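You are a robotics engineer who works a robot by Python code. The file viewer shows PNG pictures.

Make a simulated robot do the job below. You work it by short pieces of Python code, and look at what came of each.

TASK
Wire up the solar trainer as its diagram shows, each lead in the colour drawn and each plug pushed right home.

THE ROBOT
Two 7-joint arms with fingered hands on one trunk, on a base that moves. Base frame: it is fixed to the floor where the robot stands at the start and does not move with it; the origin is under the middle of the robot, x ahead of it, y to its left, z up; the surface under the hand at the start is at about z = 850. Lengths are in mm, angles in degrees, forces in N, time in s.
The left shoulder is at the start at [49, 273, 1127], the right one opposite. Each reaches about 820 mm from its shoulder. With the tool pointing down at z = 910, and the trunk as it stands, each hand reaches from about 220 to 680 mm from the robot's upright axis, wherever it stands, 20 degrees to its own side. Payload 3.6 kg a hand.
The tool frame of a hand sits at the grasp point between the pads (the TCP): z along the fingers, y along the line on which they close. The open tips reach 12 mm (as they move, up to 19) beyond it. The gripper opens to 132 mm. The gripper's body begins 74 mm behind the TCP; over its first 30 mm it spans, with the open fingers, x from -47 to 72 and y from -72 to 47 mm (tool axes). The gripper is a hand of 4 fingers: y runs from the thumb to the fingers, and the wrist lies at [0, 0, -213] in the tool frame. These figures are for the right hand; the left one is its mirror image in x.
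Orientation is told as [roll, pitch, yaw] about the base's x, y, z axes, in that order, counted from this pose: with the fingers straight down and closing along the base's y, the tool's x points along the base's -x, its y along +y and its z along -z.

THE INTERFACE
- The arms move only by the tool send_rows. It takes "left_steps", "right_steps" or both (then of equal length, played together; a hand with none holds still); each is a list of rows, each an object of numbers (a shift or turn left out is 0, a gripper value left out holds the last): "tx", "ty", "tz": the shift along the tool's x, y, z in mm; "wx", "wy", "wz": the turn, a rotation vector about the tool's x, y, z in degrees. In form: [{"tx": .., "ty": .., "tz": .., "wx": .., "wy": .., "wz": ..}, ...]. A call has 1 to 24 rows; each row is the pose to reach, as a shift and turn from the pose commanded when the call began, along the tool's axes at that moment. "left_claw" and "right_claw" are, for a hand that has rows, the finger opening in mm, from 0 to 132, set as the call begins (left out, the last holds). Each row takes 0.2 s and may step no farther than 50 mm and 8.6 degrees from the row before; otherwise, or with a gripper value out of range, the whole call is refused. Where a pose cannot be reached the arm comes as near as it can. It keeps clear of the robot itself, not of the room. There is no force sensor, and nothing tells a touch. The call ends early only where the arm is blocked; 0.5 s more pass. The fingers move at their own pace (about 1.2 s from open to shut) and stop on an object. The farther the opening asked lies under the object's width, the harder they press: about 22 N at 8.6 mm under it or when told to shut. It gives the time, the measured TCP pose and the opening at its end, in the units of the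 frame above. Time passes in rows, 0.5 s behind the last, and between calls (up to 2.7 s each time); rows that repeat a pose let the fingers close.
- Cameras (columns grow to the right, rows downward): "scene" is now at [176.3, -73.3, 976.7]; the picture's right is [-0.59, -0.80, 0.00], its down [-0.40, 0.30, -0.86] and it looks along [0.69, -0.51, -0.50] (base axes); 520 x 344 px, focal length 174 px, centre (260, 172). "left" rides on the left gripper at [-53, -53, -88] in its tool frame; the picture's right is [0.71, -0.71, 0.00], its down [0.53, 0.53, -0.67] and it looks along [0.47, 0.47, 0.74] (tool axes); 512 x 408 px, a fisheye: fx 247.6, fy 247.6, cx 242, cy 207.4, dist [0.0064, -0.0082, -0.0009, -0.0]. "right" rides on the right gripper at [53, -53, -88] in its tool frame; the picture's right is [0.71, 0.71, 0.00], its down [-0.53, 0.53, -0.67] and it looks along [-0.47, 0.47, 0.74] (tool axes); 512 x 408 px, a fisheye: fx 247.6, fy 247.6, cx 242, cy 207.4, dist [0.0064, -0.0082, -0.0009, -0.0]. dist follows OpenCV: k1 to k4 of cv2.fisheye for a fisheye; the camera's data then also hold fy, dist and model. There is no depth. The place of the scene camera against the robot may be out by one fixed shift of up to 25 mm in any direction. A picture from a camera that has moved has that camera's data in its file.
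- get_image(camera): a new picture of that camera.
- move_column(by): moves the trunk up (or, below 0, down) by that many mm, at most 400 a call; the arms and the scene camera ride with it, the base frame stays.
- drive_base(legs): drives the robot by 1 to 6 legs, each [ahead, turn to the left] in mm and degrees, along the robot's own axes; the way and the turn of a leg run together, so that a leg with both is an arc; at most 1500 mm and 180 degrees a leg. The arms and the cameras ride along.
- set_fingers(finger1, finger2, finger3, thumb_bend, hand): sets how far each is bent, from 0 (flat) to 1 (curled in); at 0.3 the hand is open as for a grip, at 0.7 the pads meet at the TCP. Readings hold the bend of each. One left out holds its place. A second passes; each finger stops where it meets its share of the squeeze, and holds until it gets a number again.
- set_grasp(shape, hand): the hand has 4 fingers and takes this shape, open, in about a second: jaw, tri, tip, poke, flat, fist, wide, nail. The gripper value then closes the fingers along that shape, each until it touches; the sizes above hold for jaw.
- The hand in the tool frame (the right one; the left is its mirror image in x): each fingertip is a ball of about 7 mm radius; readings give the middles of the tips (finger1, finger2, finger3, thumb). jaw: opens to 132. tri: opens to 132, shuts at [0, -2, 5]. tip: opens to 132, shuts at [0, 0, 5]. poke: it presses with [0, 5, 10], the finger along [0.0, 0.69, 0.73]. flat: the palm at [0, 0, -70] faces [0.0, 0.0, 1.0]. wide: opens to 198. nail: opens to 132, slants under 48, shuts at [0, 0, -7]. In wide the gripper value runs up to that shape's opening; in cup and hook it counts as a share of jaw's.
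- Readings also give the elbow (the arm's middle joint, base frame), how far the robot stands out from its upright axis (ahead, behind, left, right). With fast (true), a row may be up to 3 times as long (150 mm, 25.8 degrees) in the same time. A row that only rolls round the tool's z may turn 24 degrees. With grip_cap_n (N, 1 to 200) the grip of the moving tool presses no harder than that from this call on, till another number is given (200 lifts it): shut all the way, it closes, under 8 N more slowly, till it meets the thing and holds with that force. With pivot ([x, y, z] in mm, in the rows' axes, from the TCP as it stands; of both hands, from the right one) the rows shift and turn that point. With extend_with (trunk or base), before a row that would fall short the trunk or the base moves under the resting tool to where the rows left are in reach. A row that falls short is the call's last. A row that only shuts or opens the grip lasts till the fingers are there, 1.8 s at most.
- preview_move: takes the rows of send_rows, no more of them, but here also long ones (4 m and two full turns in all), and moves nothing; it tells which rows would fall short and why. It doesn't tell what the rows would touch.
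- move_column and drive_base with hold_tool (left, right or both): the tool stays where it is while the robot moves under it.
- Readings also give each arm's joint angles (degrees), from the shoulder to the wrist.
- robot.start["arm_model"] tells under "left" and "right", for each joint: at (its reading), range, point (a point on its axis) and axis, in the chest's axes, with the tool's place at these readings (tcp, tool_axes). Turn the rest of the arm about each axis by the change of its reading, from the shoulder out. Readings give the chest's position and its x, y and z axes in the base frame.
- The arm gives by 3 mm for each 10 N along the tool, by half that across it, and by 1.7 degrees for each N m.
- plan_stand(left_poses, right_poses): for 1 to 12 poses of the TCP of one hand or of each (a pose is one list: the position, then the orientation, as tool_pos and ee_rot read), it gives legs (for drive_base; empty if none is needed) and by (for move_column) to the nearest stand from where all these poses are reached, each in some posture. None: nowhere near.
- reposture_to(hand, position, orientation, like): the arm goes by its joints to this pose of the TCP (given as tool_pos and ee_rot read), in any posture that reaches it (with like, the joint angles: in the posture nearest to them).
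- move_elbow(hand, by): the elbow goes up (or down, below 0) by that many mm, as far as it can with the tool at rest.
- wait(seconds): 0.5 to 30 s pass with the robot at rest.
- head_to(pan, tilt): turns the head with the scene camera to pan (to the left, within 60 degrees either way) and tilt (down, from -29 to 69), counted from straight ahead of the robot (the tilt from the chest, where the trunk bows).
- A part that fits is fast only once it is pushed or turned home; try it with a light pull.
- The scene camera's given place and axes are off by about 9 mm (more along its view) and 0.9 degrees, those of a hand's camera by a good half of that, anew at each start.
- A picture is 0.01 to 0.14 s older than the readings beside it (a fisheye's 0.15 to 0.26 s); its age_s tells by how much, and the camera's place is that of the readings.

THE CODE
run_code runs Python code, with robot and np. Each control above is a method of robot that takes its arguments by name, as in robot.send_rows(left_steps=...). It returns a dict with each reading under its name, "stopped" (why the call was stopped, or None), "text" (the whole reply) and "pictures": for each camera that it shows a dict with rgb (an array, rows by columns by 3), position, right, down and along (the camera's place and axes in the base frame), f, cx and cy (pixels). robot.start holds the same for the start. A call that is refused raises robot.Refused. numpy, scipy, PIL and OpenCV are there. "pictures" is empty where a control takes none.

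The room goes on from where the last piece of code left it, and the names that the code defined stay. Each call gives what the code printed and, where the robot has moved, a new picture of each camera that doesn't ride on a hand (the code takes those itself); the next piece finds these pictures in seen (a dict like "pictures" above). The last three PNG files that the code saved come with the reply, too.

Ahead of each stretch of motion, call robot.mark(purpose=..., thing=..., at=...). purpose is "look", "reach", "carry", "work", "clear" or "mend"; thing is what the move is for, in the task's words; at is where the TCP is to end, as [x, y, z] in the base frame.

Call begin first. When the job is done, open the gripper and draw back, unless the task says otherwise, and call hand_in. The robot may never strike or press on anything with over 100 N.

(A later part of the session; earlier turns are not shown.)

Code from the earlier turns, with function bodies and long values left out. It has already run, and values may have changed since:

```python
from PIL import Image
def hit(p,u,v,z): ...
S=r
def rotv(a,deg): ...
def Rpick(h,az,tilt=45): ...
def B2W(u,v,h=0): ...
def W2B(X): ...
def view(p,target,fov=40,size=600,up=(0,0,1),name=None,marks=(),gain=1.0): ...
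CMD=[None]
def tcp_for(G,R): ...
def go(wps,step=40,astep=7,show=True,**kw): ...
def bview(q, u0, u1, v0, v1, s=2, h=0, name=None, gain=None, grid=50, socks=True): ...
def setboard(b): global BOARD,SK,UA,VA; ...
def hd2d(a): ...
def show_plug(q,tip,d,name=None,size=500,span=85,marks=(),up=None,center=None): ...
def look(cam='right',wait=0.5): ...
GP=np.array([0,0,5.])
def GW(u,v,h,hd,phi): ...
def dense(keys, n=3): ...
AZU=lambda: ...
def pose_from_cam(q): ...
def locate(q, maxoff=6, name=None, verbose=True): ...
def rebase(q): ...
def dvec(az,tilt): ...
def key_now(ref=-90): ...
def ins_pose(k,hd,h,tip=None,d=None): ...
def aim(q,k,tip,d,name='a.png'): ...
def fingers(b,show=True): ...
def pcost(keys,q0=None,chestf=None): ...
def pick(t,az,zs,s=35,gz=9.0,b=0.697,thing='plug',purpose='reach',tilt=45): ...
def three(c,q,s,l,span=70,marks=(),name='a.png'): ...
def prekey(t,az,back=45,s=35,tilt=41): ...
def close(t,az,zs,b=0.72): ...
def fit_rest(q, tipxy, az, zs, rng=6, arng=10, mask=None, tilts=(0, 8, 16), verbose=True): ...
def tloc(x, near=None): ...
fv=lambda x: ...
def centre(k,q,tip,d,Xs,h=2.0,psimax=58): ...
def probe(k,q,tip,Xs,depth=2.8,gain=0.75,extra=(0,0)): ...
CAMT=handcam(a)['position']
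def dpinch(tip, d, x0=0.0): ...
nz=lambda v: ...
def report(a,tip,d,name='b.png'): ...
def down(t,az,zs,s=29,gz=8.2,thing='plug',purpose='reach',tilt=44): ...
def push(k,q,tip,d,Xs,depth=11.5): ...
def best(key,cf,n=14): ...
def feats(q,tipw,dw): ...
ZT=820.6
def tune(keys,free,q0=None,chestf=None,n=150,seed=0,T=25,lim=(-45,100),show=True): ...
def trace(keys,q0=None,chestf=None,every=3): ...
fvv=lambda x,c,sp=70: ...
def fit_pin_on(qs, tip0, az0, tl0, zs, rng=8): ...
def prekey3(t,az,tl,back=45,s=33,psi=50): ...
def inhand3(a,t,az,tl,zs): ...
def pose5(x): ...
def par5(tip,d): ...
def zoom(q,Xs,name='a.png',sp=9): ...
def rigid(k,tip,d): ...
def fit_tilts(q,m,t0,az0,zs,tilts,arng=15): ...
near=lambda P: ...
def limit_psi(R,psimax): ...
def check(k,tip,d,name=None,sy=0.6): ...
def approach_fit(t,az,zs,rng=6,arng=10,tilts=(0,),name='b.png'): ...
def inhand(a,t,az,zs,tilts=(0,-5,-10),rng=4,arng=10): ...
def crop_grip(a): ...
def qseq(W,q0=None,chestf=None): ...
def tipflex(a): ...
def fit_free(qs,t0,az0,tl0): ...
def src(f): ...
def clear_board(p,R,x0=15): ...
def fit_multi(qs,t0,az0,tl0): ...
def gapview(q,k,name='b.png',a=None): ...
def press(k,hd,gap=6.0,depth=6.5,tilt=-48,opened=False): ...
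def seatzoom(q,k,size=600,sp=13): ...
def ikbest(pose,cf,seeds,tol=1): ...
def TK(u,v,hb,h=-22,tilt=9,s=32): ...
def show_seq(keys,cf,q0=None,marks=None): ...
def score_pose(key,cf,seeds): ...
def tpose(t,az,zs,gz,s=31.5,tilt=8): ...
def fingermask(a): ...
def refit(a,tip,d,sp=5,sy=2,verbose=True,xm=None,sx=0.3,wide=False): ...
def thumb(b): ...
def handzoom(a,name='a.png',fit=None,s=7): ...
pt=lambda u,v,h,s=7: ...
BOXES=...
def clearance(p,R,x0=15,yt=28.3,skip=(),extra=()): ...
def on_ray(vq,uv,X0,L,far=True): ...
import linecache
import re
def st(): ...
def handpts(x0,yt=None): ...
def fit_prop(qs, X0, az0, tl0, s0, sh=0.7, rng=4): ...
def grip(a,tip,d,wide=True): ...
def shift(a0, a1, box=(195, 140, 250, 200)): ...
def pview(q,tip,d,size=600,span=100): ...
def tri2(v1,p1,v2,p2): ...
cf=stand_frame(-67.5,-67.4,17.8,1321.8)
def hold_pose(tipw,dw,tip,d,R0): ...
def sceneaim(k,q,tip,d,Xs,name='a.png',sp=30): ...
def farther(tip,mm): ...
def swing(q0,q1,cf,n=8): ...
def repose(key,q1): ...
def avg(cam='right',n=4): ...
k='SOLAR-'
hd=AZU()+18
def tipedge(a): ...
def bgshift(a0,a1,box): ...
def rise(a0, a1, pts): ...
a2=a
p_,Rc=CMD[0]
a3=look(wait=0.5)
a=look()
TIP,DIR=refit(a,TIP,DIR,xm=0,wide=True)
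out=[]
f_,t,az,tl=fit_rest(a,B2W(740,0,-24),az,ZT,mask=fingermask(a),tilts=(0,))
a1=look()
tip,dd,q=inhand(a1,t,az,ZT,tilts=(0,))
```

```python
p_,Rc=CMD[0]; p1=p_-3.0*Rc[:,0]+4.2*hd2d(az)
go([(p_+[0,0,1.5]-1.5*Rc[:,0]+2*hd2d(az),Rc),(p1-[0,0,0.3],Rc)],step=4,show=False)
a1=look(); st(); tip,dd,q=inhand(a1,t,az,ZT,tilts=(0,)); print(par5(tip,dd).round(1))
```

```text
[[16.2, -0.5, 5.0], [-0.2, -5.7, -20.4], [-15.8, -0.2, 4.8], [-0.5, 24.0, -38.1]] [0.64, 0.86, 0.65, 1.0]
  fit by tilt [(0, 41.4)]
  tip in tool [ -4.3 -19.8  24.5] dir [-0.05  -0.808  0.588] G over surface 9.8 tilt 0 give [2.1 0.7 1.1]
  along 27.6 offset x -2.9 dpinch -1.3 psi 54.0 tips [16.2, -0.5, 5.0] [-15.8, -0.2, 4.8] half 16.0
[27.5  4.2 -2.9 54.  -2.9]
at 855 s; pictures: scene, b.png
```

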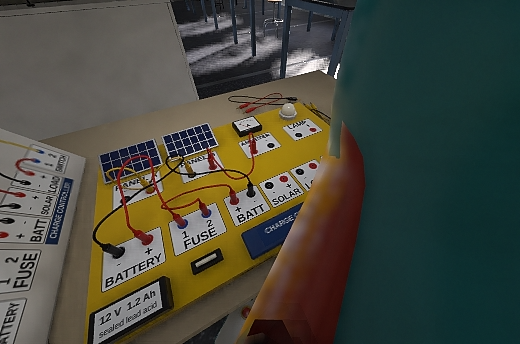

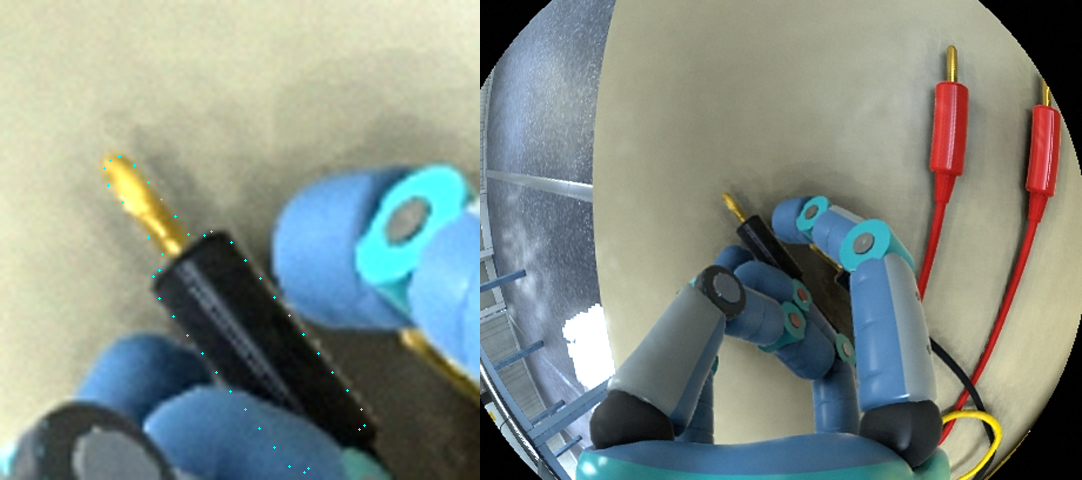

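```python
p_,Rc=CMD[0]; go([(p_-[0,0,0.8],Rc)],show=False)
fingers(0.698)
a2=look(wait=0.8); st(); TIP,DIR=refit(a2,*pose5([27.5,3,0,54,0]),xm=0); print(tipedge(a2))
robot.mark(purpose="carry",thing="black lead plug to SOLAR -",at=list(ins_pose(k,hd,13)[0].round()))
go([(p_+[0,0,1.5],Rc),(p_+[0,0,4],Rc),(p_+[0,0,12],Rc)],step=4,show=False)
a=look(); st(); TIP,DIR=refit(a,TIP,DIR,xm=0,wide=True); print(tipedge(a))
Image.fromarray(np.hstack([handzoom(x,None,s=4) for x in (a1,a2,a)])).save('a.png')
```

```text
tips [11.1, -0.2, 6.2] [-9.8, -0.7, 5.4]
[[12.2, -0.5, 7.4], [-0.1, -4.7, -20.6], [-8.9, 0.4, 5.2], [-0.5, 24.0, -38.1]] [0.66, 0.86, 0.69, 1.0]
  refit along,delta,x,psi,yaw [27.5  5.5  0.1 58.2 -3.6] tip [ -1.7 -20.4  24.1] score 34.7
(248, 308)
[[10.1, 0.8, 10.3], [-0.1, -4.7, -20.6], [-9.4, -0.6, 7.1], [0.2, 23.9, -37.6]] [0.65, 0.86, 0.67, 1.0]
  refit along,delta,x,psi,yaw [28.3  6.1 -0.1 58.8 -6.9] tip [ -3.5 -20.9  24.8] score 29.4
(245, 312)
at 861 s; pictures: scene, a.png
```

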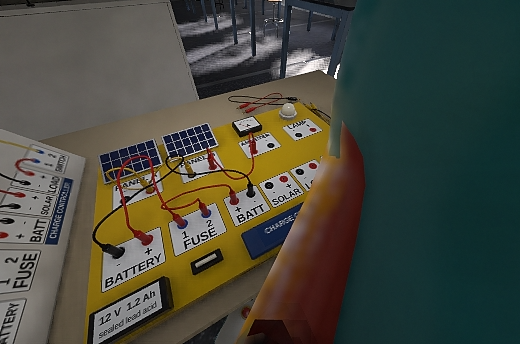

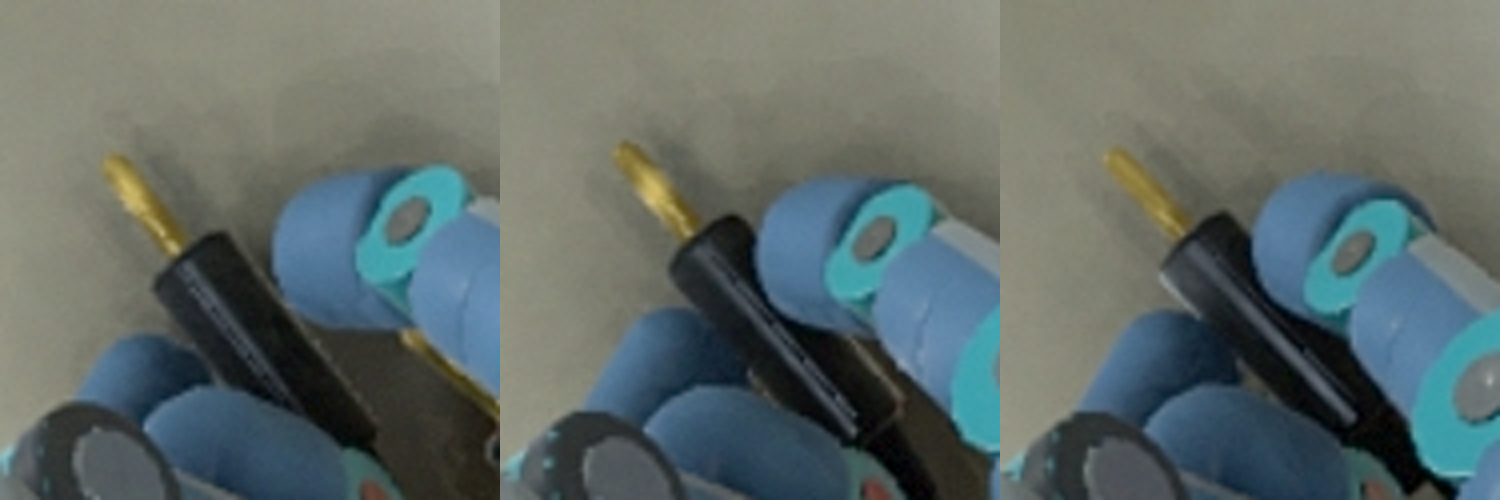

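```python
k0=key_now(-140); print(np.round(k0))
K=[k0,(716,20,30,k0[3]+3,9),(655,38,68,AZU()-22,11),(578,50,62,AZU()-3,13),(562,50,26,AZU()-3,13)]
show_seq(K,cf)
robot.mark(purpose="carry",thing="black lead plug to the board's edge, to grip it deeper",at=list(GW(563,50,11,AZU()-3,13)[0].round()))
go(dense(K),step=16,astep=4)
a=look(); q=locate(a); st(); TIP,DIR=refit(a,TIP,DIR,xm=0,wide=True); report(a,TIP,DIR)
```

```text
[ 722.   20.   -9. -149.    9.]
    [ 716   20   30 -146    9] [-40  70  -3  98  56 -86 -16] min|q6| 85 step 5 err 0 margin 26 elbow [ 701 -101  393]
    [ 655   38   68 -127   11] [-41  79  -6 116  53 -86 -13] min|q6| 86 step 7 err 0 margin 25 elbow [701 -73 432]
    [ 578   50   62 -108   13] [-26  79 -23 127  42 -91 -13] min|q6| 87 step 6 err 0 margin 17 elbow [684 -40 406]
    [ 562   50   26 -108   13] [-18  73 -31 122  38 -92 -12] min|q6| 92 step 5 err 0 margin 20 elbow [671 -35 370]
t 864.8 stop None pos [202.9, -534.2, 877.4] [-32.3, 0.0, -17.6] q [-23.1, 66.1, -22.8, 121.2, 33.6, -97.2, -18.8] elb [64.3, -616.8, 1191.9] chest [-63.2, -67.0, 1319.0] [-67.5, -67.4, 17.8]
  meas-cmd [ 0.4  0.7 -3.3] [-0.3  0.1  0. ]
located by 4 sockets: shift [ 1.  -0.6 -1.1] rot [ 0.03 -0.07 -0.  ] rms 0.03
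[[13.3, -0.5, 10.2], [0.5, -5.8, -20.3], [-7.3, -0.4, 4.4], [0.2, 23.3, -38.3]] [0.63, 0.86, 0.7, 1.0]
  refit along,delta,x,psi,yaw [ 27.5   8.3   0.1  65.  -10.4] tip [ -4.8 -21.   24. ] score 39.0
  along 27.5 offset x 0.1 dpinch 8.5 psi 65.0 tips [13.3, -0.5, 10.2] [-7.3, -0.4, 4.4] half 10.3
at 865 s; pictures: scene, b.png
```

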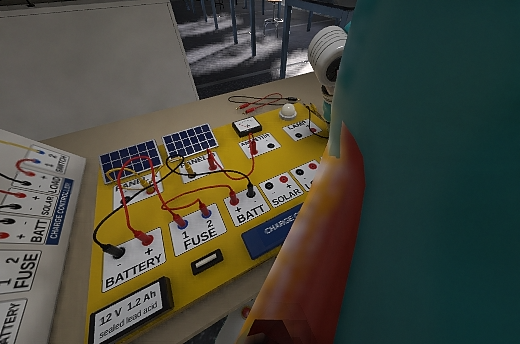

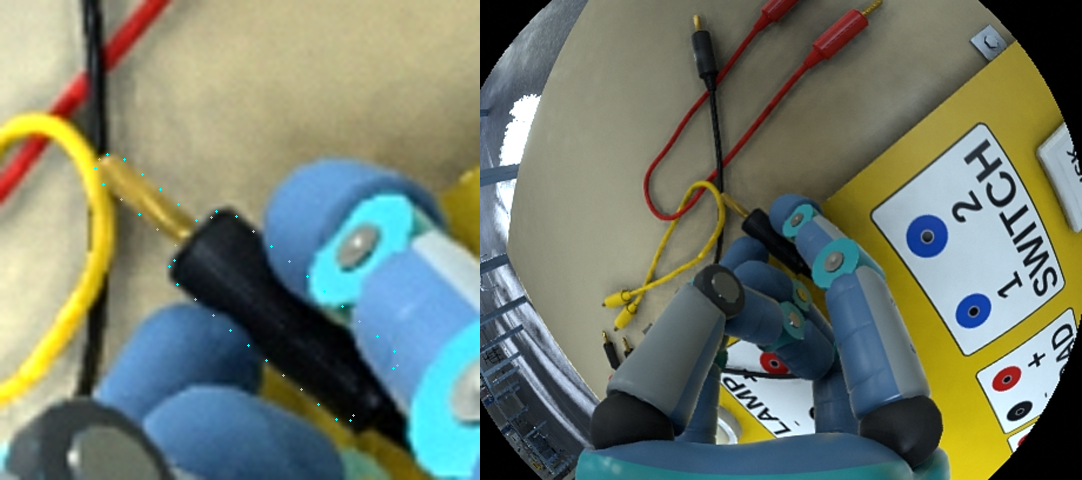

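```python
for xm in (1,2,3,4): tp_,dd_=refit(a,TIP,DIR,xm=xm,sx=0.1,sy=4,sp=8,wide=True)
TIP,DIR=refit(a,TIP,DIR,xm=2.5,sx=0.1,sy=4,sp=8,wide=True); pos,R=pose_from_cam(q); print([W2B(pos+R@(TIP-s_*DIR)).round(1) for s_ in (0,16,34,46)],W2B(pos+R@GP).round(1))
im1=bview(q,440,680,-60,180,s=3,h=0,grid=20); sc_=avg('scene',3); im2,_=view(sc_,B2W(520,110,20),30,720,gain=1.5)
Image.fromarray(np.hstack([im1,im2])).save('a.png')
```

```text
refit along,delta,x,psi,yaw [ 27.6   6.7   1.   64.9 -11.1] tip [ -4.3 -21.7  22.5] score 41.2
  refit along,delta,x,psi,yaw [ 27.7   4.8   2.1  62.8 -12.1] tip [ -3.7 -21.9  21.7] score 41.1
  refit along,delta,x,psi,yaw [ 27.5   3.    3.1  61.7 -12.8] tip [ -2.9 -22.2  20.3] score 41.4
  refit along,delta,x,psi,yaw [ 27.5   1.2   4.2  60.8 -13.5] tip [ -2.3 -22.7  19. ] score 40.3
  refit along,delta,x,psi,yaw [ 27.6   3.9   2.6  62.1 -12.4] tip [ -3.3 -22.   21.1] score 41.2
[array([588.7,  53.4,  21. ]), array([573. ,  50.8,  19.8]), array([555.3,  47.8,  18.5]), array([543.5,  45.9,  17.6])] [561.4  51.5  22.8]
at 865 s; pictures: a.png
```

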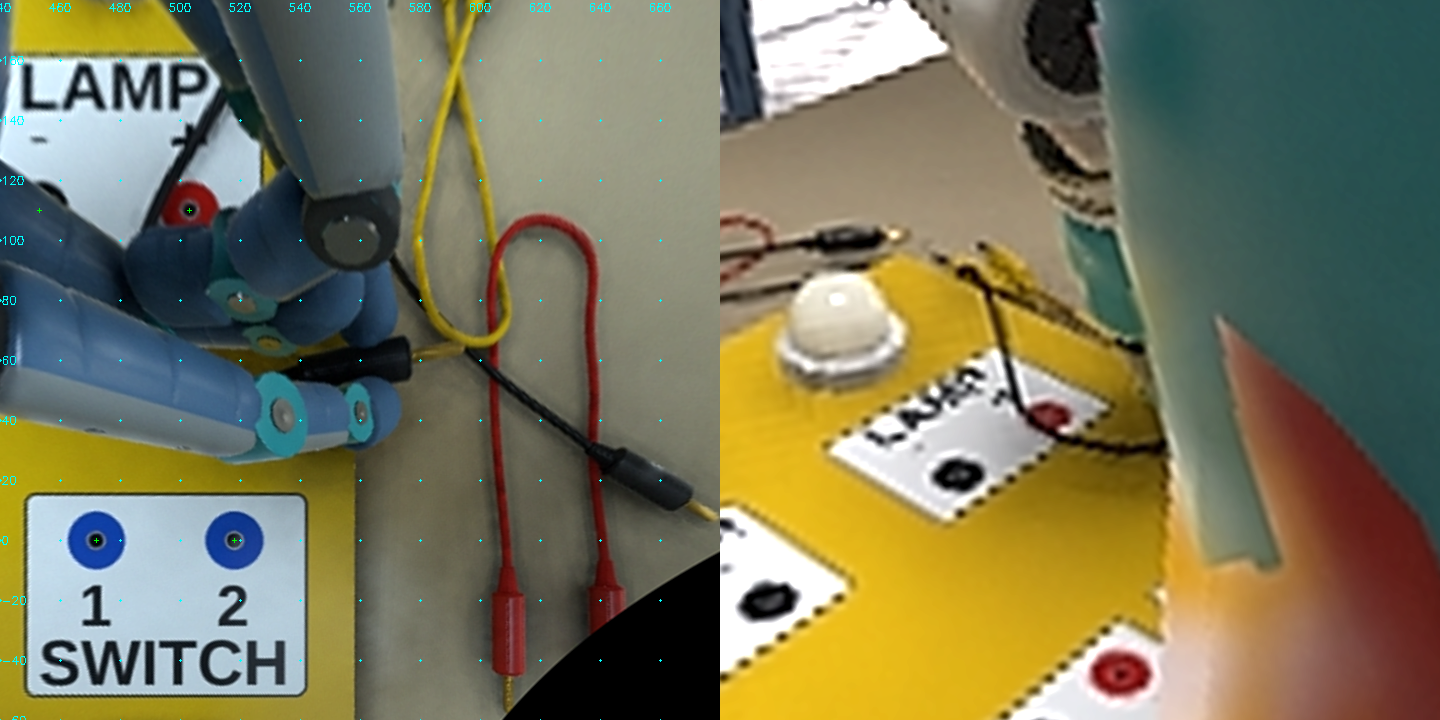

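```python
rebase(q); p_,Rc=CMD[0]
go([(p_+3.0*UA-[0,0,12.6],Rc)],step=5,show=False)
fingers(0.652)
a=look(); q=locate(a); st(); pos,R=pose_from_cam(q); print(W2B(pos+R@GP).round(1))
t,az,tl=fit_prop([(q,fingermask(a),1)],B2W(558.5,49,5.7),AZU()+0,2,34,sh=0.3,rng=6); d=dvec(az,tl); print([W2B(t-s_*d).round(1) for s_ in (0,16,28,34,46)])
tip,dd=R.T@(t-pos),R.T@d; print(par5(tip,dd).round(1)); report(a,tip,dd)
```

```text
tips [15.9, -0.3, 6.0] [-15.0, 0.5, 5.0]
located by 5 sockets: shift [-0.2 -0.1 -1. ] rot [ 0.02 -0.06 -0.03] rms 0.05
[[15.2, 0.3, 5.5], [0.4, -4.9, -21.0], [-15.0, 0.5, 5.0], [-0.4, 24.0, -37.8]] [0.65, 0.86, 0.65, 1.0]
[564.7  52.2  11.1]
  tip [599.2  64.7   9.4] mid [568.5  56.3   6. ] heading 15.3 tilt -6.1 score 40.0
[array([599.2,  64.7,   9.4]), array([583.8,  60.5,   7.7]), array([572.3,  57.4,   6.4]), array([566.6,  55.8,   5.7]), array([555.1,  52.6,   4.5])]
[ 35.1   5.5  -3.3  64.1 -18.2]
  along 36.1 offset x -3.0 dpinch -0.3 psi 64.0 tips [15.2, 0.3, 5.5] [-15.0, 0.5, 5.0] half 15.1
at 868 s; pictures: scene, b.png
```

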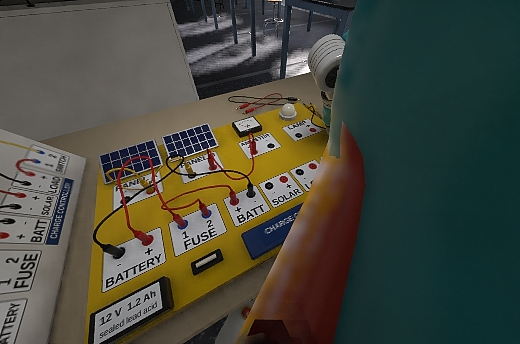

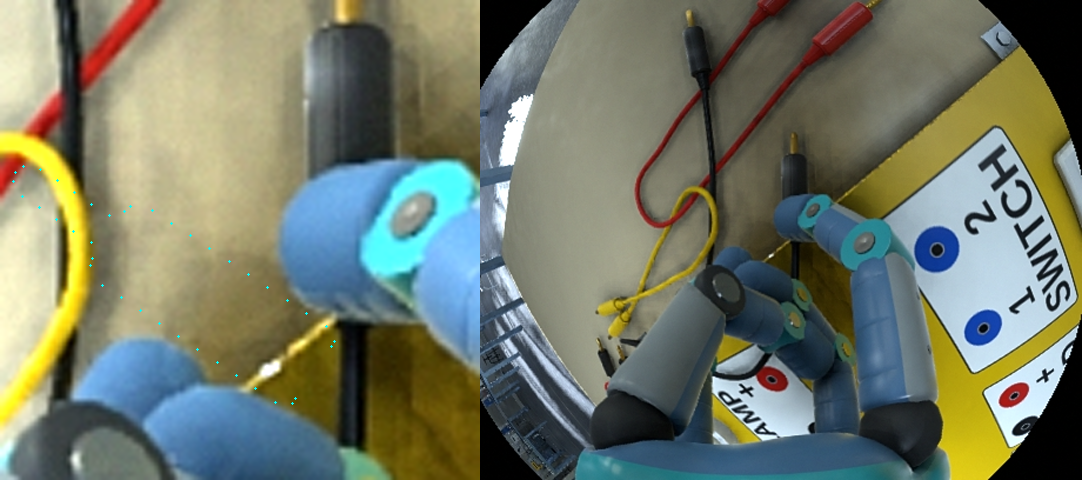

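```python
aa=avg(); qq=dict(q); qq['rgb']=aa['rgb']; qq={k_:v for k_,v in qq.items() if not isinstance(k_,tuple)}; a_far=qq
t0=hit(q,268,113,ZT+1.5); e0=hit(q,268.5,203,BOARD[2]+1.7); print(W2B(t0).round(1),W2B(e0).round(1)); v=t0-e0; az0=np.degrees(np.arctan2(v[1],v[0])); tl0=np.degrees(np.arcsin(-v[2]/np.linalg.norm(v))); print(az0-AZU(),tl0,np.linalg.norm(v))
t,az,tl=fit_pin_on([(qq,fingermask(aa),1)],t0,az0,tl0,ZT,rng=3); d=dvec(az,tl); print([W2B(t-s_*d).round(1) for s_ in (0,16,32,46,56)])
Image.fromarray(show_plug(qq,t,d,size=700,span=120)).save('a.png')
```

```text
[597.   19.7 -28.4] [557.   44.2   1.7]
-31.51483349822874 32.689683677616955 55.66143935953291
  tip [597.8  20.4 -28.8] heading -31.5 tilt 30.9 score 37.1
[array([597.8,  20.4, -28.8]), array([586.1,  27.5, -20.6]), array([574.4,  34.7, -12.4]), array([564.2,  41. ,  -5.2]), array([ 5.569e+02,  4.550e+01, -1.000e-01])]
at 868 s; pictures: a.png
```

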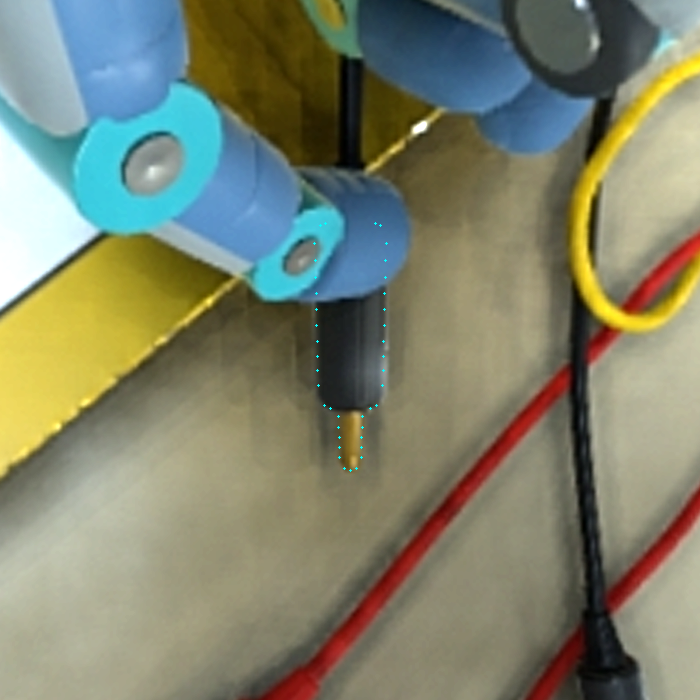

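```python
BOXES['board']=(-43,558.5,-125,255,0)
def ppose(t,az,tl,s,psi=53,roll=0,yaw=0,de=0):
    d=dvec(az,tl); R=rotv(d,roll)@Rpick('right',az,90-psi-tl); e=R@np.array([0,np.cos(np.radians(psi)),np.sin(np.radians(psi))]); R=rotv(-e,yaw)@R
    return tcp_for(t-s*d-de*e,R),R
tl=32
for s_ in (28,31):
  for roll in (-30,-20,-10,0,10,20):
    print(s_,roll,[(yw,clearance(*ppose(t,az,tl,s_,roll=roll,yaw=yw),x0=14.5)[0]) for yw in (0,8)], round(np.degrees(np.arctan2(ppose(t,az,tl,s_,roll=roll)[1][0,0],-ppose(t,az,tl,s_,roll=roll)[1][1,0]))-AZU()))
```

```text
28 -30 [(0, ('table', (2.3, 'f3'))), (8, ('table', (3.4, 'f3')))] -15
28 -20 [(0, ('board', (3.7, 'f2'))), (8, ('board', (4.7, 'f2')))] -21
28 -10 [(0, ('board', (1.4, 'f1'))), (8, ('board', (2.8, 'f1')))] -26
28 0 [(0, ('board', (-3.1, 'f1'))), (8, ('board', (-1.7, 'f1')))] -32
28 10 [(0, ('board', (-6.7, 'f1'))), (8, ('board', (-7.5, 'f1')))] -37
28 20 [(0, ('board', (-8.1, 'f1'))), (8, ('board', (-8.8, 'f1')))] -42
31 -30 [(0, ('table', (3.8, 'f3'))), (8, ('table', (5.0, 'f3')))] -15
31 -20 [(0, ('board', (3.1, 'f1'))), (8, ('board', (5.0, 'f1')))] -21
31 -10 [(0, ('board', (-0.3, 'f1'))), (8, ('board', (1.3, 'f1')))] -26
31 0 [(0, ('board', (-3.7, 'f1'))), (8, ('board', (-3.3, 'f1')))] -32
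31 10 [(0, ('board', (-7.5, 'f1'))), (8, ('board', (-6.8, 'f1')))] -37
31 20 [(0, ('board', (-8.1, 'f1'))), (8, ('board', (-8.7, 'f1')))] -42
at 868 s; pictures: none, as the robot has not moved
```

```python
rebase(q); pp=ppose(t,az,tl,30,roll=-22,yaw=3); ee=pp[1]@np.array([0,np.cos(np.radians(53)),np.sin(np.radians(53))])
pre=(pp[0]-20*ee,pp[1]); print(W2B(pre[0]).round(),clearance(*pre,x0=15),ikbest(pp,cf,[S['right_joint angles']]))
robot.mark(purpose="reach",thing="black lead plug leaning on the board's edge",at=list(pp[0].round()))
go([(pre[0]+[0,0,3],pre[1])],step=10,astep=6,show=False)
a=look(); q=locate(a); aa=avg(); qq={k_:v for k_,v in q.items() if not isinstance(k_,tuple)}; qq['rgb']=aa['rgb']; a_mid=qq
t,az,tl=fit_pin_on([(a_far,fingermask(a_far),1),(a_mid,fingermask(aa),1)],t,az,tl,ZT,rng=2); d=dvec(az,tl); print([W2B(t-s_*d).round(1) for s_ in (0,30,56)])
fit_pin_on([(a_mid,fingermask(aa),1)],t,az,tl,ZT,rng=2)
Image.fromarray(np.hstack([show_plug(a_far,t,d,size=600,span=90),show_plug(a_mid,t,d,size=600,span=90)])).save('a.png')
```

```text
[589.  36.   8.] [('board', (19.6, 'f1')), ('table', (20.8, 'f3')), ('dusk', (94.0, 'f1'))] [(0, -29, [-37, 68, -6, 101, 75, -66, -44], [696, -99, 379])]
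located by 6 sockets: shift [ 0.6 -0.4 -0.6] rot [ 0.02 -0.05 -0.06] rms 0.03
  tip [597.5  20.8 -29. ] heading -30.3 tilt 36.1 score 77.0
[array([597.5,  20.8, -29. ]), array([576.5,  33. , -11.3]), array([558.4,  43.6,   4. ])]
  tip [597.8  21.1 -29. ] heading -29.4 tilt 36.4 score 43.3
at 871 s; pictures: scene, a.png
```

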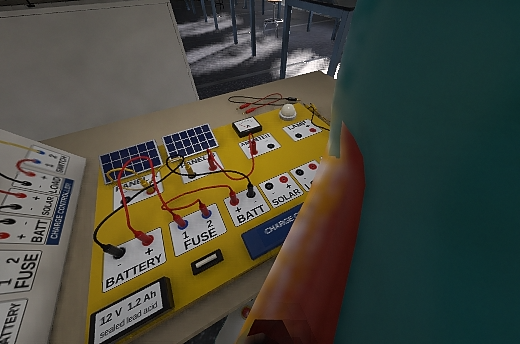

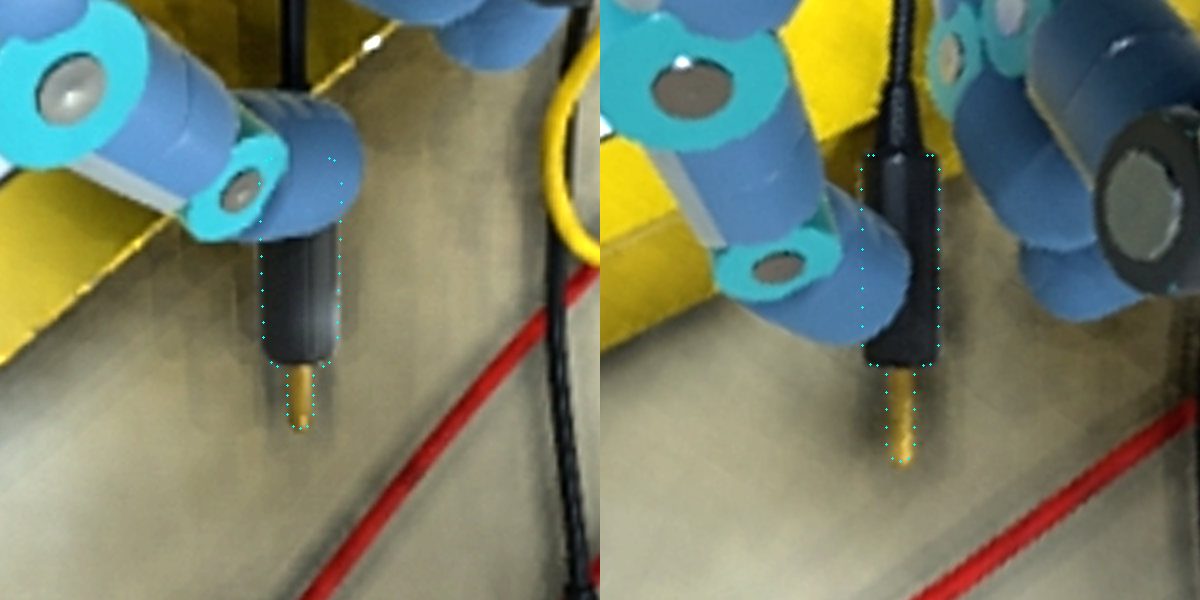

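```python
rebase(q); tl=35.6; d=dvec(az,tl); pp=ppose(t,az,tl,30.5,roll=-22,yaw=2,de=0.3); print(clearance(*pp,x0=15))
go([(pp[0]-8*ee,pp[1]),pp],step=8,show=False)
a=look(); q=locate(a); st(); pos,R=pose_from_cam(q); print('give',(pos-CMD[0][0]).round(1),'if unmoved',par5(R.T@(t-pos),R.T@d).round(1))
t2,az2,tl2=fit_pin_on([(a_far,fingermask(a_far),1),(a_mid,fingermask(a_mid),1),(q,fingermask(a),1.5)],t,az,tl,ZT,rng=1.5); tip,dd=R.T@(t2-pos),R.T@dvec(az2,tl2); print(par5(tip,dd).round(1))
refit(a,tip,dd,xm=par5(tip,dd)[2],sx=0.1); report(a,tip,dd)
```

```text
[('board', (6.1, 'f1')), ('table', (7.1, 'f3')), ('dusk', (82.9, 'f1'))]
located by 5 sockets: shift [-0.1 -1.  -0.5] rot [ 0.    0.   -0.01] rms 0.05
[[14.5, -0.2, 4.2], [-0.1, -4.5, -21.0], [-15.0, 0.5, 5.0], [0.1, 22.8, -37.8]] [0.65, 0.86, 0.65, 1.0]
give [-0.4  0.6  0.8] if unmoved [31.1  0.5 -0.8 52.8  2.2]
  tip [597.5  21.  -29. ] heading -29.7 tilt 36.6 score 144.7
[31.   0.1 -0.6 52.   1.4]
  refit along,delta,x,psi,yaw [30.9  0.1 -0.6 52.9  1.8] tip [  0.4 -24.6  23.7] score 45.6
  along 31.0 offset x -0.6 dpinch -0.9 psi 52.0 tips [14.5, -0.2, 4.2] [-15.0, 0.5, 5.0] half 14.75
at 873 s; pictures: scene, b.png
```

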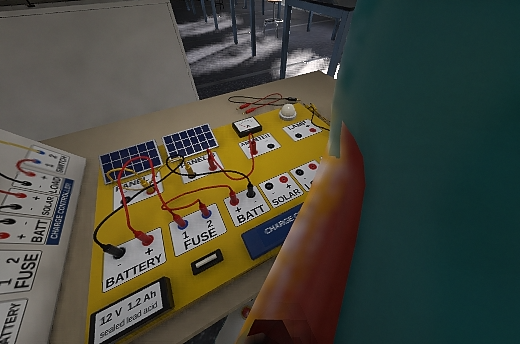

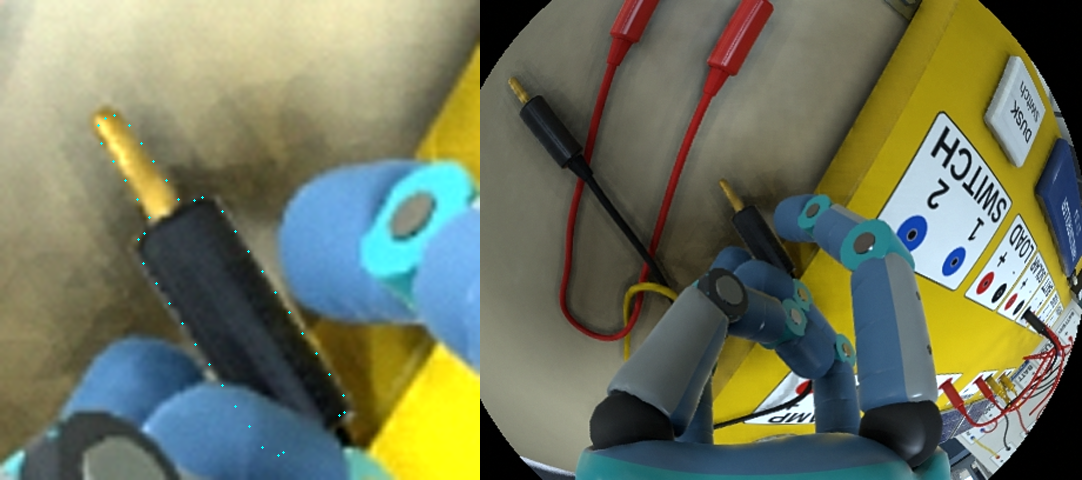

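```python
fingers(0.683)
a2=look(); st(); TIP,DIR=refit(a2,tip,dd,xm=-0.3); print(tipedge(a2)); report(a2,TIP,DIR)
```

```text
tips [11.4, 0.2, 5.8] [-11.4, 0.2, 6.1]
[[11.2, -1.1, 4.5], [-0.1, -4.5, -21.0], [-11.4, 0.2, 6.1], [-0.5, 25.3, -38.0]] [0.68, 0.86, 0.67, 1.0]
  refit along,delta,x,psi,yaw [30.7  0.  -0.2 52.7  1.9] tip [  0.8 -24.4  23.6] score 33.3
(240, 316)
  along 30.7 offset x -0.2 dpinch -0.3 psi 53.0 tips [11.2, -1.1, 4.5] [-11.4, 0.2, 6.1] half 11.3
at 874 s; pictures: scene, b.png
```

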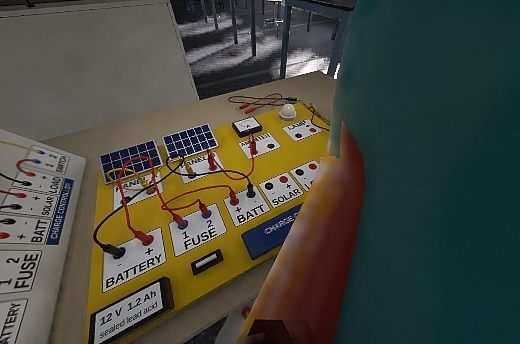

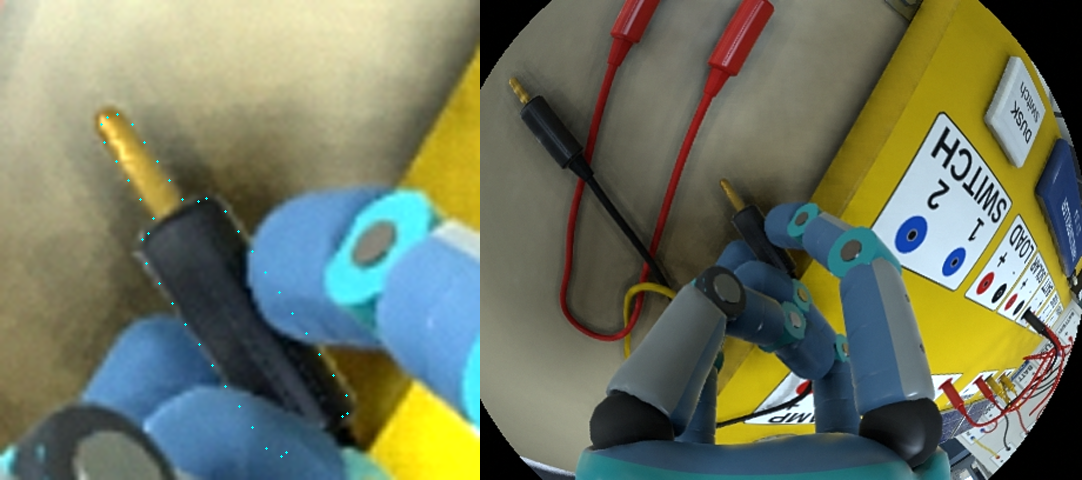

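```python
k='SOLAR-'; hd=AZU()+27
p_,Rc=CMD[0]; k0=key_now(-125); print(np.round(k0))
K=[(580,33,30,AZU()-17,45),(520,30,70,AZU()-2,58),(420,20,75,AZU()+15,78),(330,8,62,hd,94)]
show_seq([k0]+K+[(295,0,47,hd,98)],cf)
robot.mark(purpose="carry",thing="black lead plug to SOLAR -",at=list(ins_pose(k,hd,13)[0].round()))
go([(p_+[0,0,12]+3*UA,Rc),(p_+[0,0,26]+4*UA,Rc),GW(*K[0]),GW(*K[1])],step=16,astep=5,show=False)
a=look(); st(); print(shift(a2,a,(200,150,235,180))); TIP,DIR=refit(a,TIP,DIR,xm=-0.3,wide=True); report(a,TIP,DIR); print(S['right_joint angles'])
```

```text
[ 576.   33.  -11. -120.   46.]
    [ 580   33   30 -122   45] [-55  64   9 119  57 -58 -33] min|q6| 56 step 4 err 0 margin 11 elbow [ 713 -163  414]
    [ 520   30   70 -107   58] [-59  61  17 126  69 -57 -54] min|q6| 56 step 7 err 0 margin 7 elbow [ 714 -184  416]
    [420  20  75 -90  78] [-46  56  10 123  86 -62 -77] min|q6| 58 step 7 err 0 margin 10 elbow [ 696 -168  358]
    [330   8  62 -78  94] [-29  50  -3 115  95 -68 -89] min|q6| 63 step 6 err 0 margin 23 elbow [ 657 -126  293]
    [295   0  47 -78  98] [-25  46  -8 112  94 -67 -90] min|q6| 67 step 2 err 0 margin 31 elbow [ 636 -124  267]
[[10.3, 0.2, 4.6], [0.1, -5.4, -21.4], [-11.4, 0.2, 6.1], [0.1, 23.9, -37.4]] [0.68, 0.86, 0.67, 1.0]
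[ 0.24 -0.04]
  refit along,delta,x,psi,yaw [31.1  0.1 -0.1 53.2  1.6] tip [  0.8 -24.8  23.6] score 51.5
  along 31.1 offset x -0.1 dpinch -0.0 psi 53.0 tips [10.3, 0.2, 4.6] [-11.4, 0.2, 6.1] half 10.85
[-61.4, 66.2, 15.5, 125.9, 70.6, -51.6, -51.4]
at 878 s; pictures: scene, b.png
```

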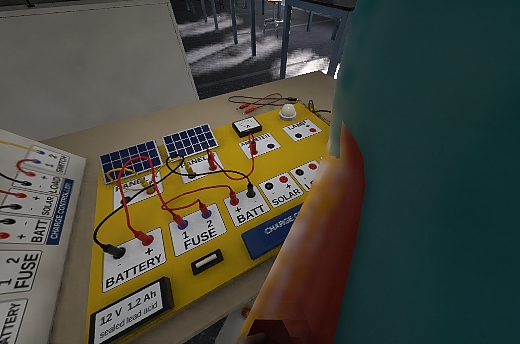

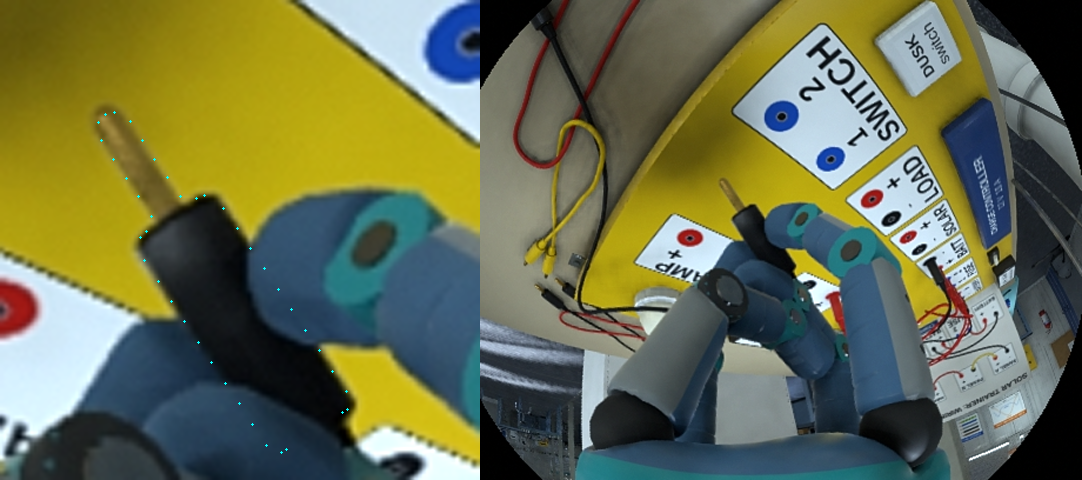

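```python
def biased(a,tip,d,bias=-1.1):
    f=S['right_fingertips']; xm=0.5*(f[0][0]+f[2][0])/2-0.15
    tip,d=refit(a,tip,d,xm=xm,sx=0.1,sy=1.0,sp=6); r=tip-CAMT; tip=tip+r*((xm+bias)-tip[0])/r[0]; print('  biased tip',tip.round(1)); return tip,d
go(dense(K[1:])+[ins_pose(k,hd,14)],step=22,astep=5,show=False)
a=look(); q=locate(a); st(); print(shift(a2,a,(200,150,235,180)),S['right_joint angles']); TIP,DIR=biased(a,TIP,DIR); Xs=aim(q,k,TIP,DIR,'a.png'); report(a,TIP,DIR)
```

```text
located by 3 sockets: shift [-1.  -0.1 -0.8] rot [-0.01 -0.03  0.01] rms 0.03
[[10.3, 0.2, 4.6], [0.1, -5.4, -21.4], [-11.4, 0.2, 6.1], [0.1, 23.9, -37.4]] [0.68, 0.86, 0.67, 1.0]
[-0.24  0.42] [-24.5, 52.0, -13.5, 112.4, 98.5, -58.5, -91.7]
  refit along,delta,x,psi,yaw [31.4  1.8 -0.4 58.9  3.2] tip [  1.4 -25.9  22.7] score 53.0
  biased tip [ -1.5 -24.3  28.5]
pin - hole [ 0.23  5.48 11.87] lean [-0.3 -5.8]
  along 32.8 offset x -3.4 dpinch 1.1 psi 59.0 tips [10.3, 0.2, 4.6] [-11.4, 0.2, 6.1] half 10.85
at 881 s; pictures: scene, a.png, b.png
```

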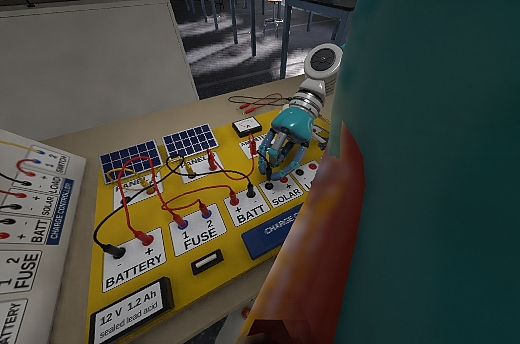

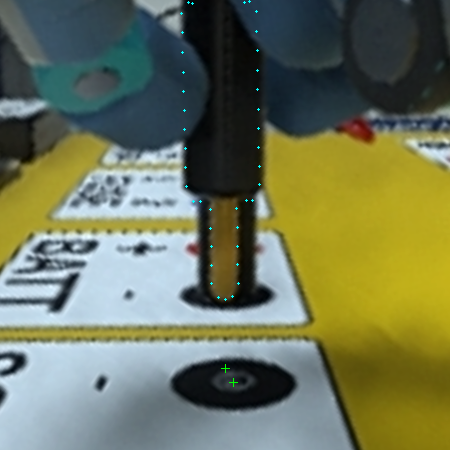

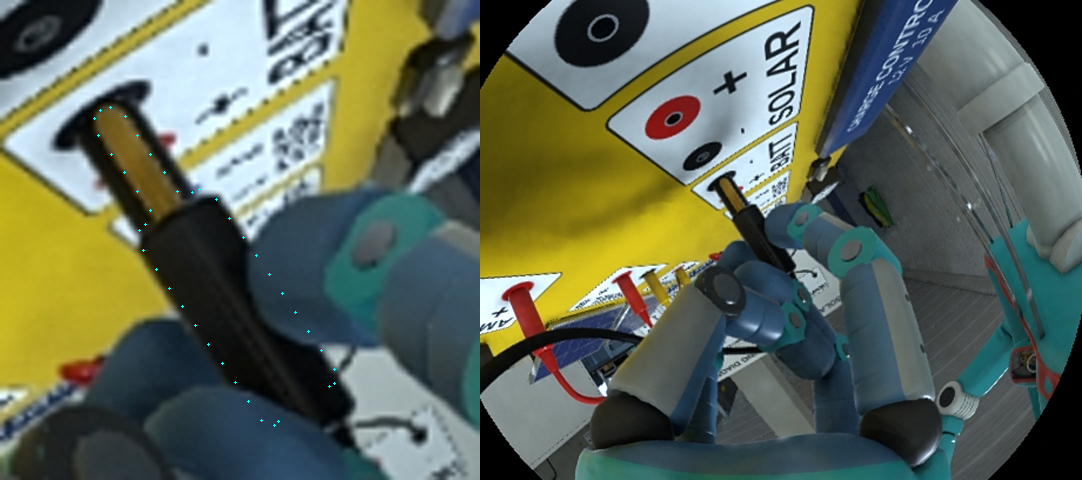

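```python
TIP,DIR=pose5([31.1,0.5,-0.3,53.2,1.2]); print(TIP.round(1)); Xs=aim(q,k,TIP,DIR,'a.png')
centre(k,q,TIP,DIR,Xs,h=2.8,psimax=56)
a=look(); q=locate(a); Xs=aim(q,k,TIP,DIR,'b.png'); sceneaim(k,q,TIP,DIR,Xs)
```

```text
[  0.4 -24.6  24. ]
pin - hole [-0.87  1.39 14.27] lean [0.4 0.1]
located by 3 sockets: shift [-0.1 -0.6 -0.7] rot [ 0.06  0.08 -0.01] rms 0.05
pin - hole [ 0.8  -0.53  2.38] lean [ 0.1 -0.2]
px per mm 11.7 right is [-0.73 -0.69  0.  ]
at 883 s; pictures: scene, b.png, a.png
```

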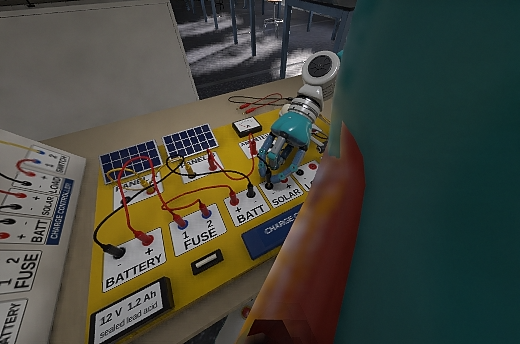

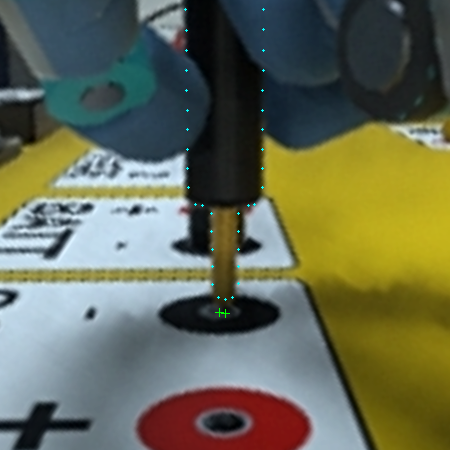

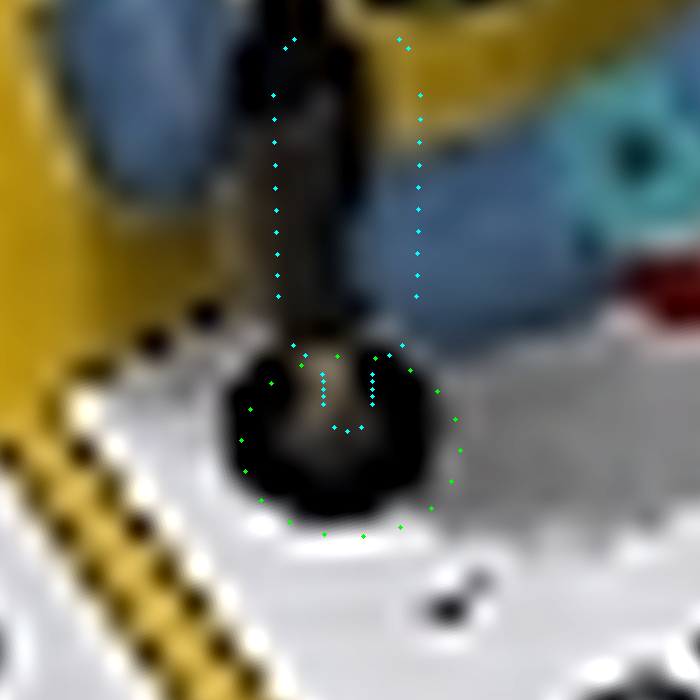

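```python
d=DIR; a,q2=probe(k,q,TIP,Xs,depth=3.0,gain=0.8,extra=(0,-0.4))
```

```text
located by 3 sockets: shift [-0.  -0.9 -1. ] rot [ 0.03  0.02 -0.  ] rms 0.06
  pin - hole if rigid [ 0.3 -0.9 -2.4] tips [10.3, 0.2, 4.6] [-11.4, 0.2, 6.1]
at 884 s; pictures: scene, b.png
```

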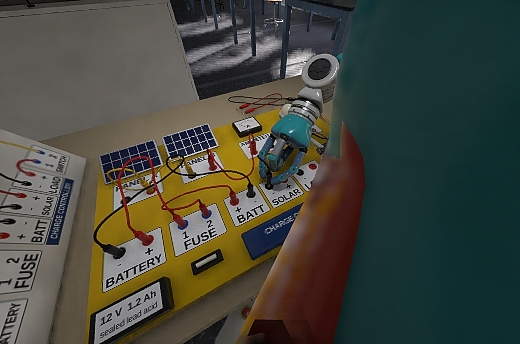

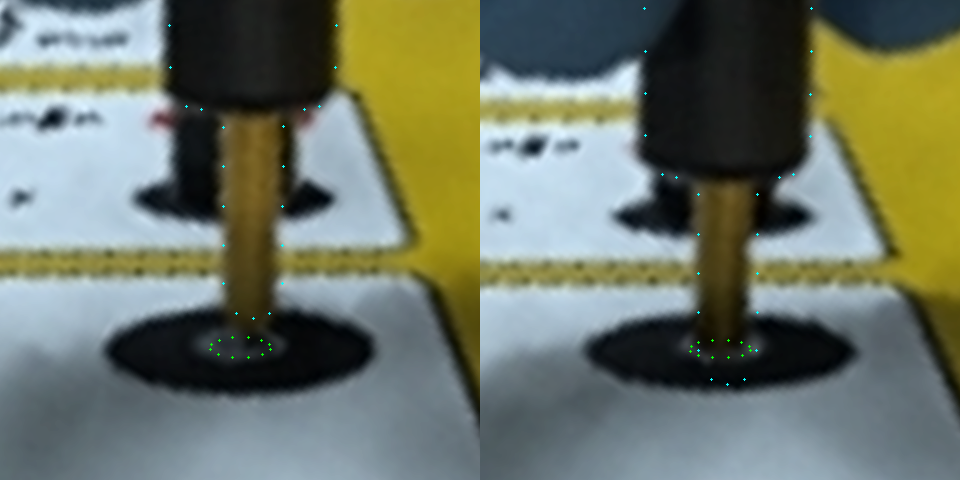

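```python
pos,R=pose_from_cam(q2); e_=pos+R@TIP-Xs; TIP=TIP-R.T@np.r_[e_[:2],0]*0.7
a,q3,dep=push(k,q2,TIP,DIR,Xs,7.8); gapview(q3,k,a=a)
```

```text
straighten by [-0.1  0.2  0. ]
located by 3 sockets: shift [-1.2 -0.6 -1.2] rot [0.   0.01 0.01] rms 0.05
  depth if rigid 7.6 tips [12.1, -0.1, 6.6] [-9.6, -0.4, 5.8] camera [414.  -2.  31.]
at 886 s; pictures: scene, b.png
```

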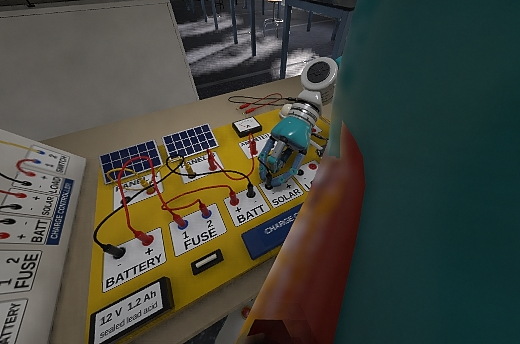

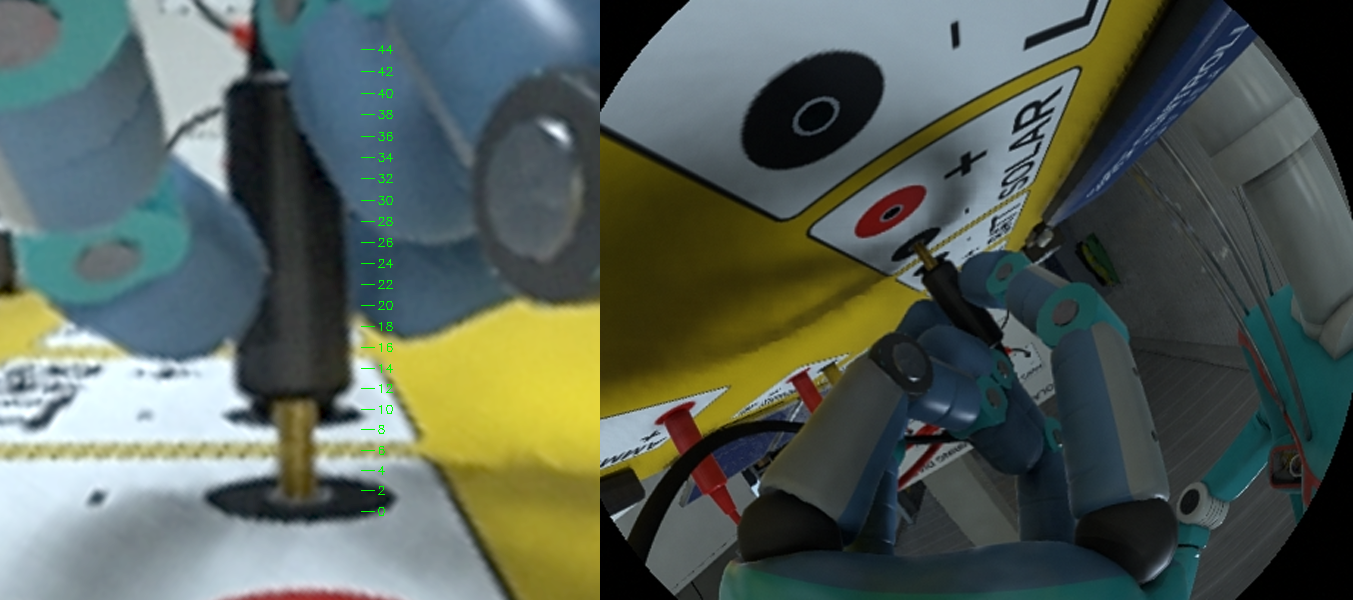

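```python
rebase(q3)
q=press(k,hd,gap=10.8)
Image.fromarray(seatzoom(q,k)).save('a.png')
```

```text
tips [7.0, -1.1, 5.7] [-6.4, -0.8, 5.1]
located by 3 sockets: shift [ 0.3 -0.6 -0.7] rot [ 0.01 -0.01 -0.01] rms 0.03
  give [-0.3  0.4  4.7] tips [6.9, 0.7, 2.8] [-7.0, 0.0, 2.9]
at 891 s; pictures: scene, b.png, a.png
```

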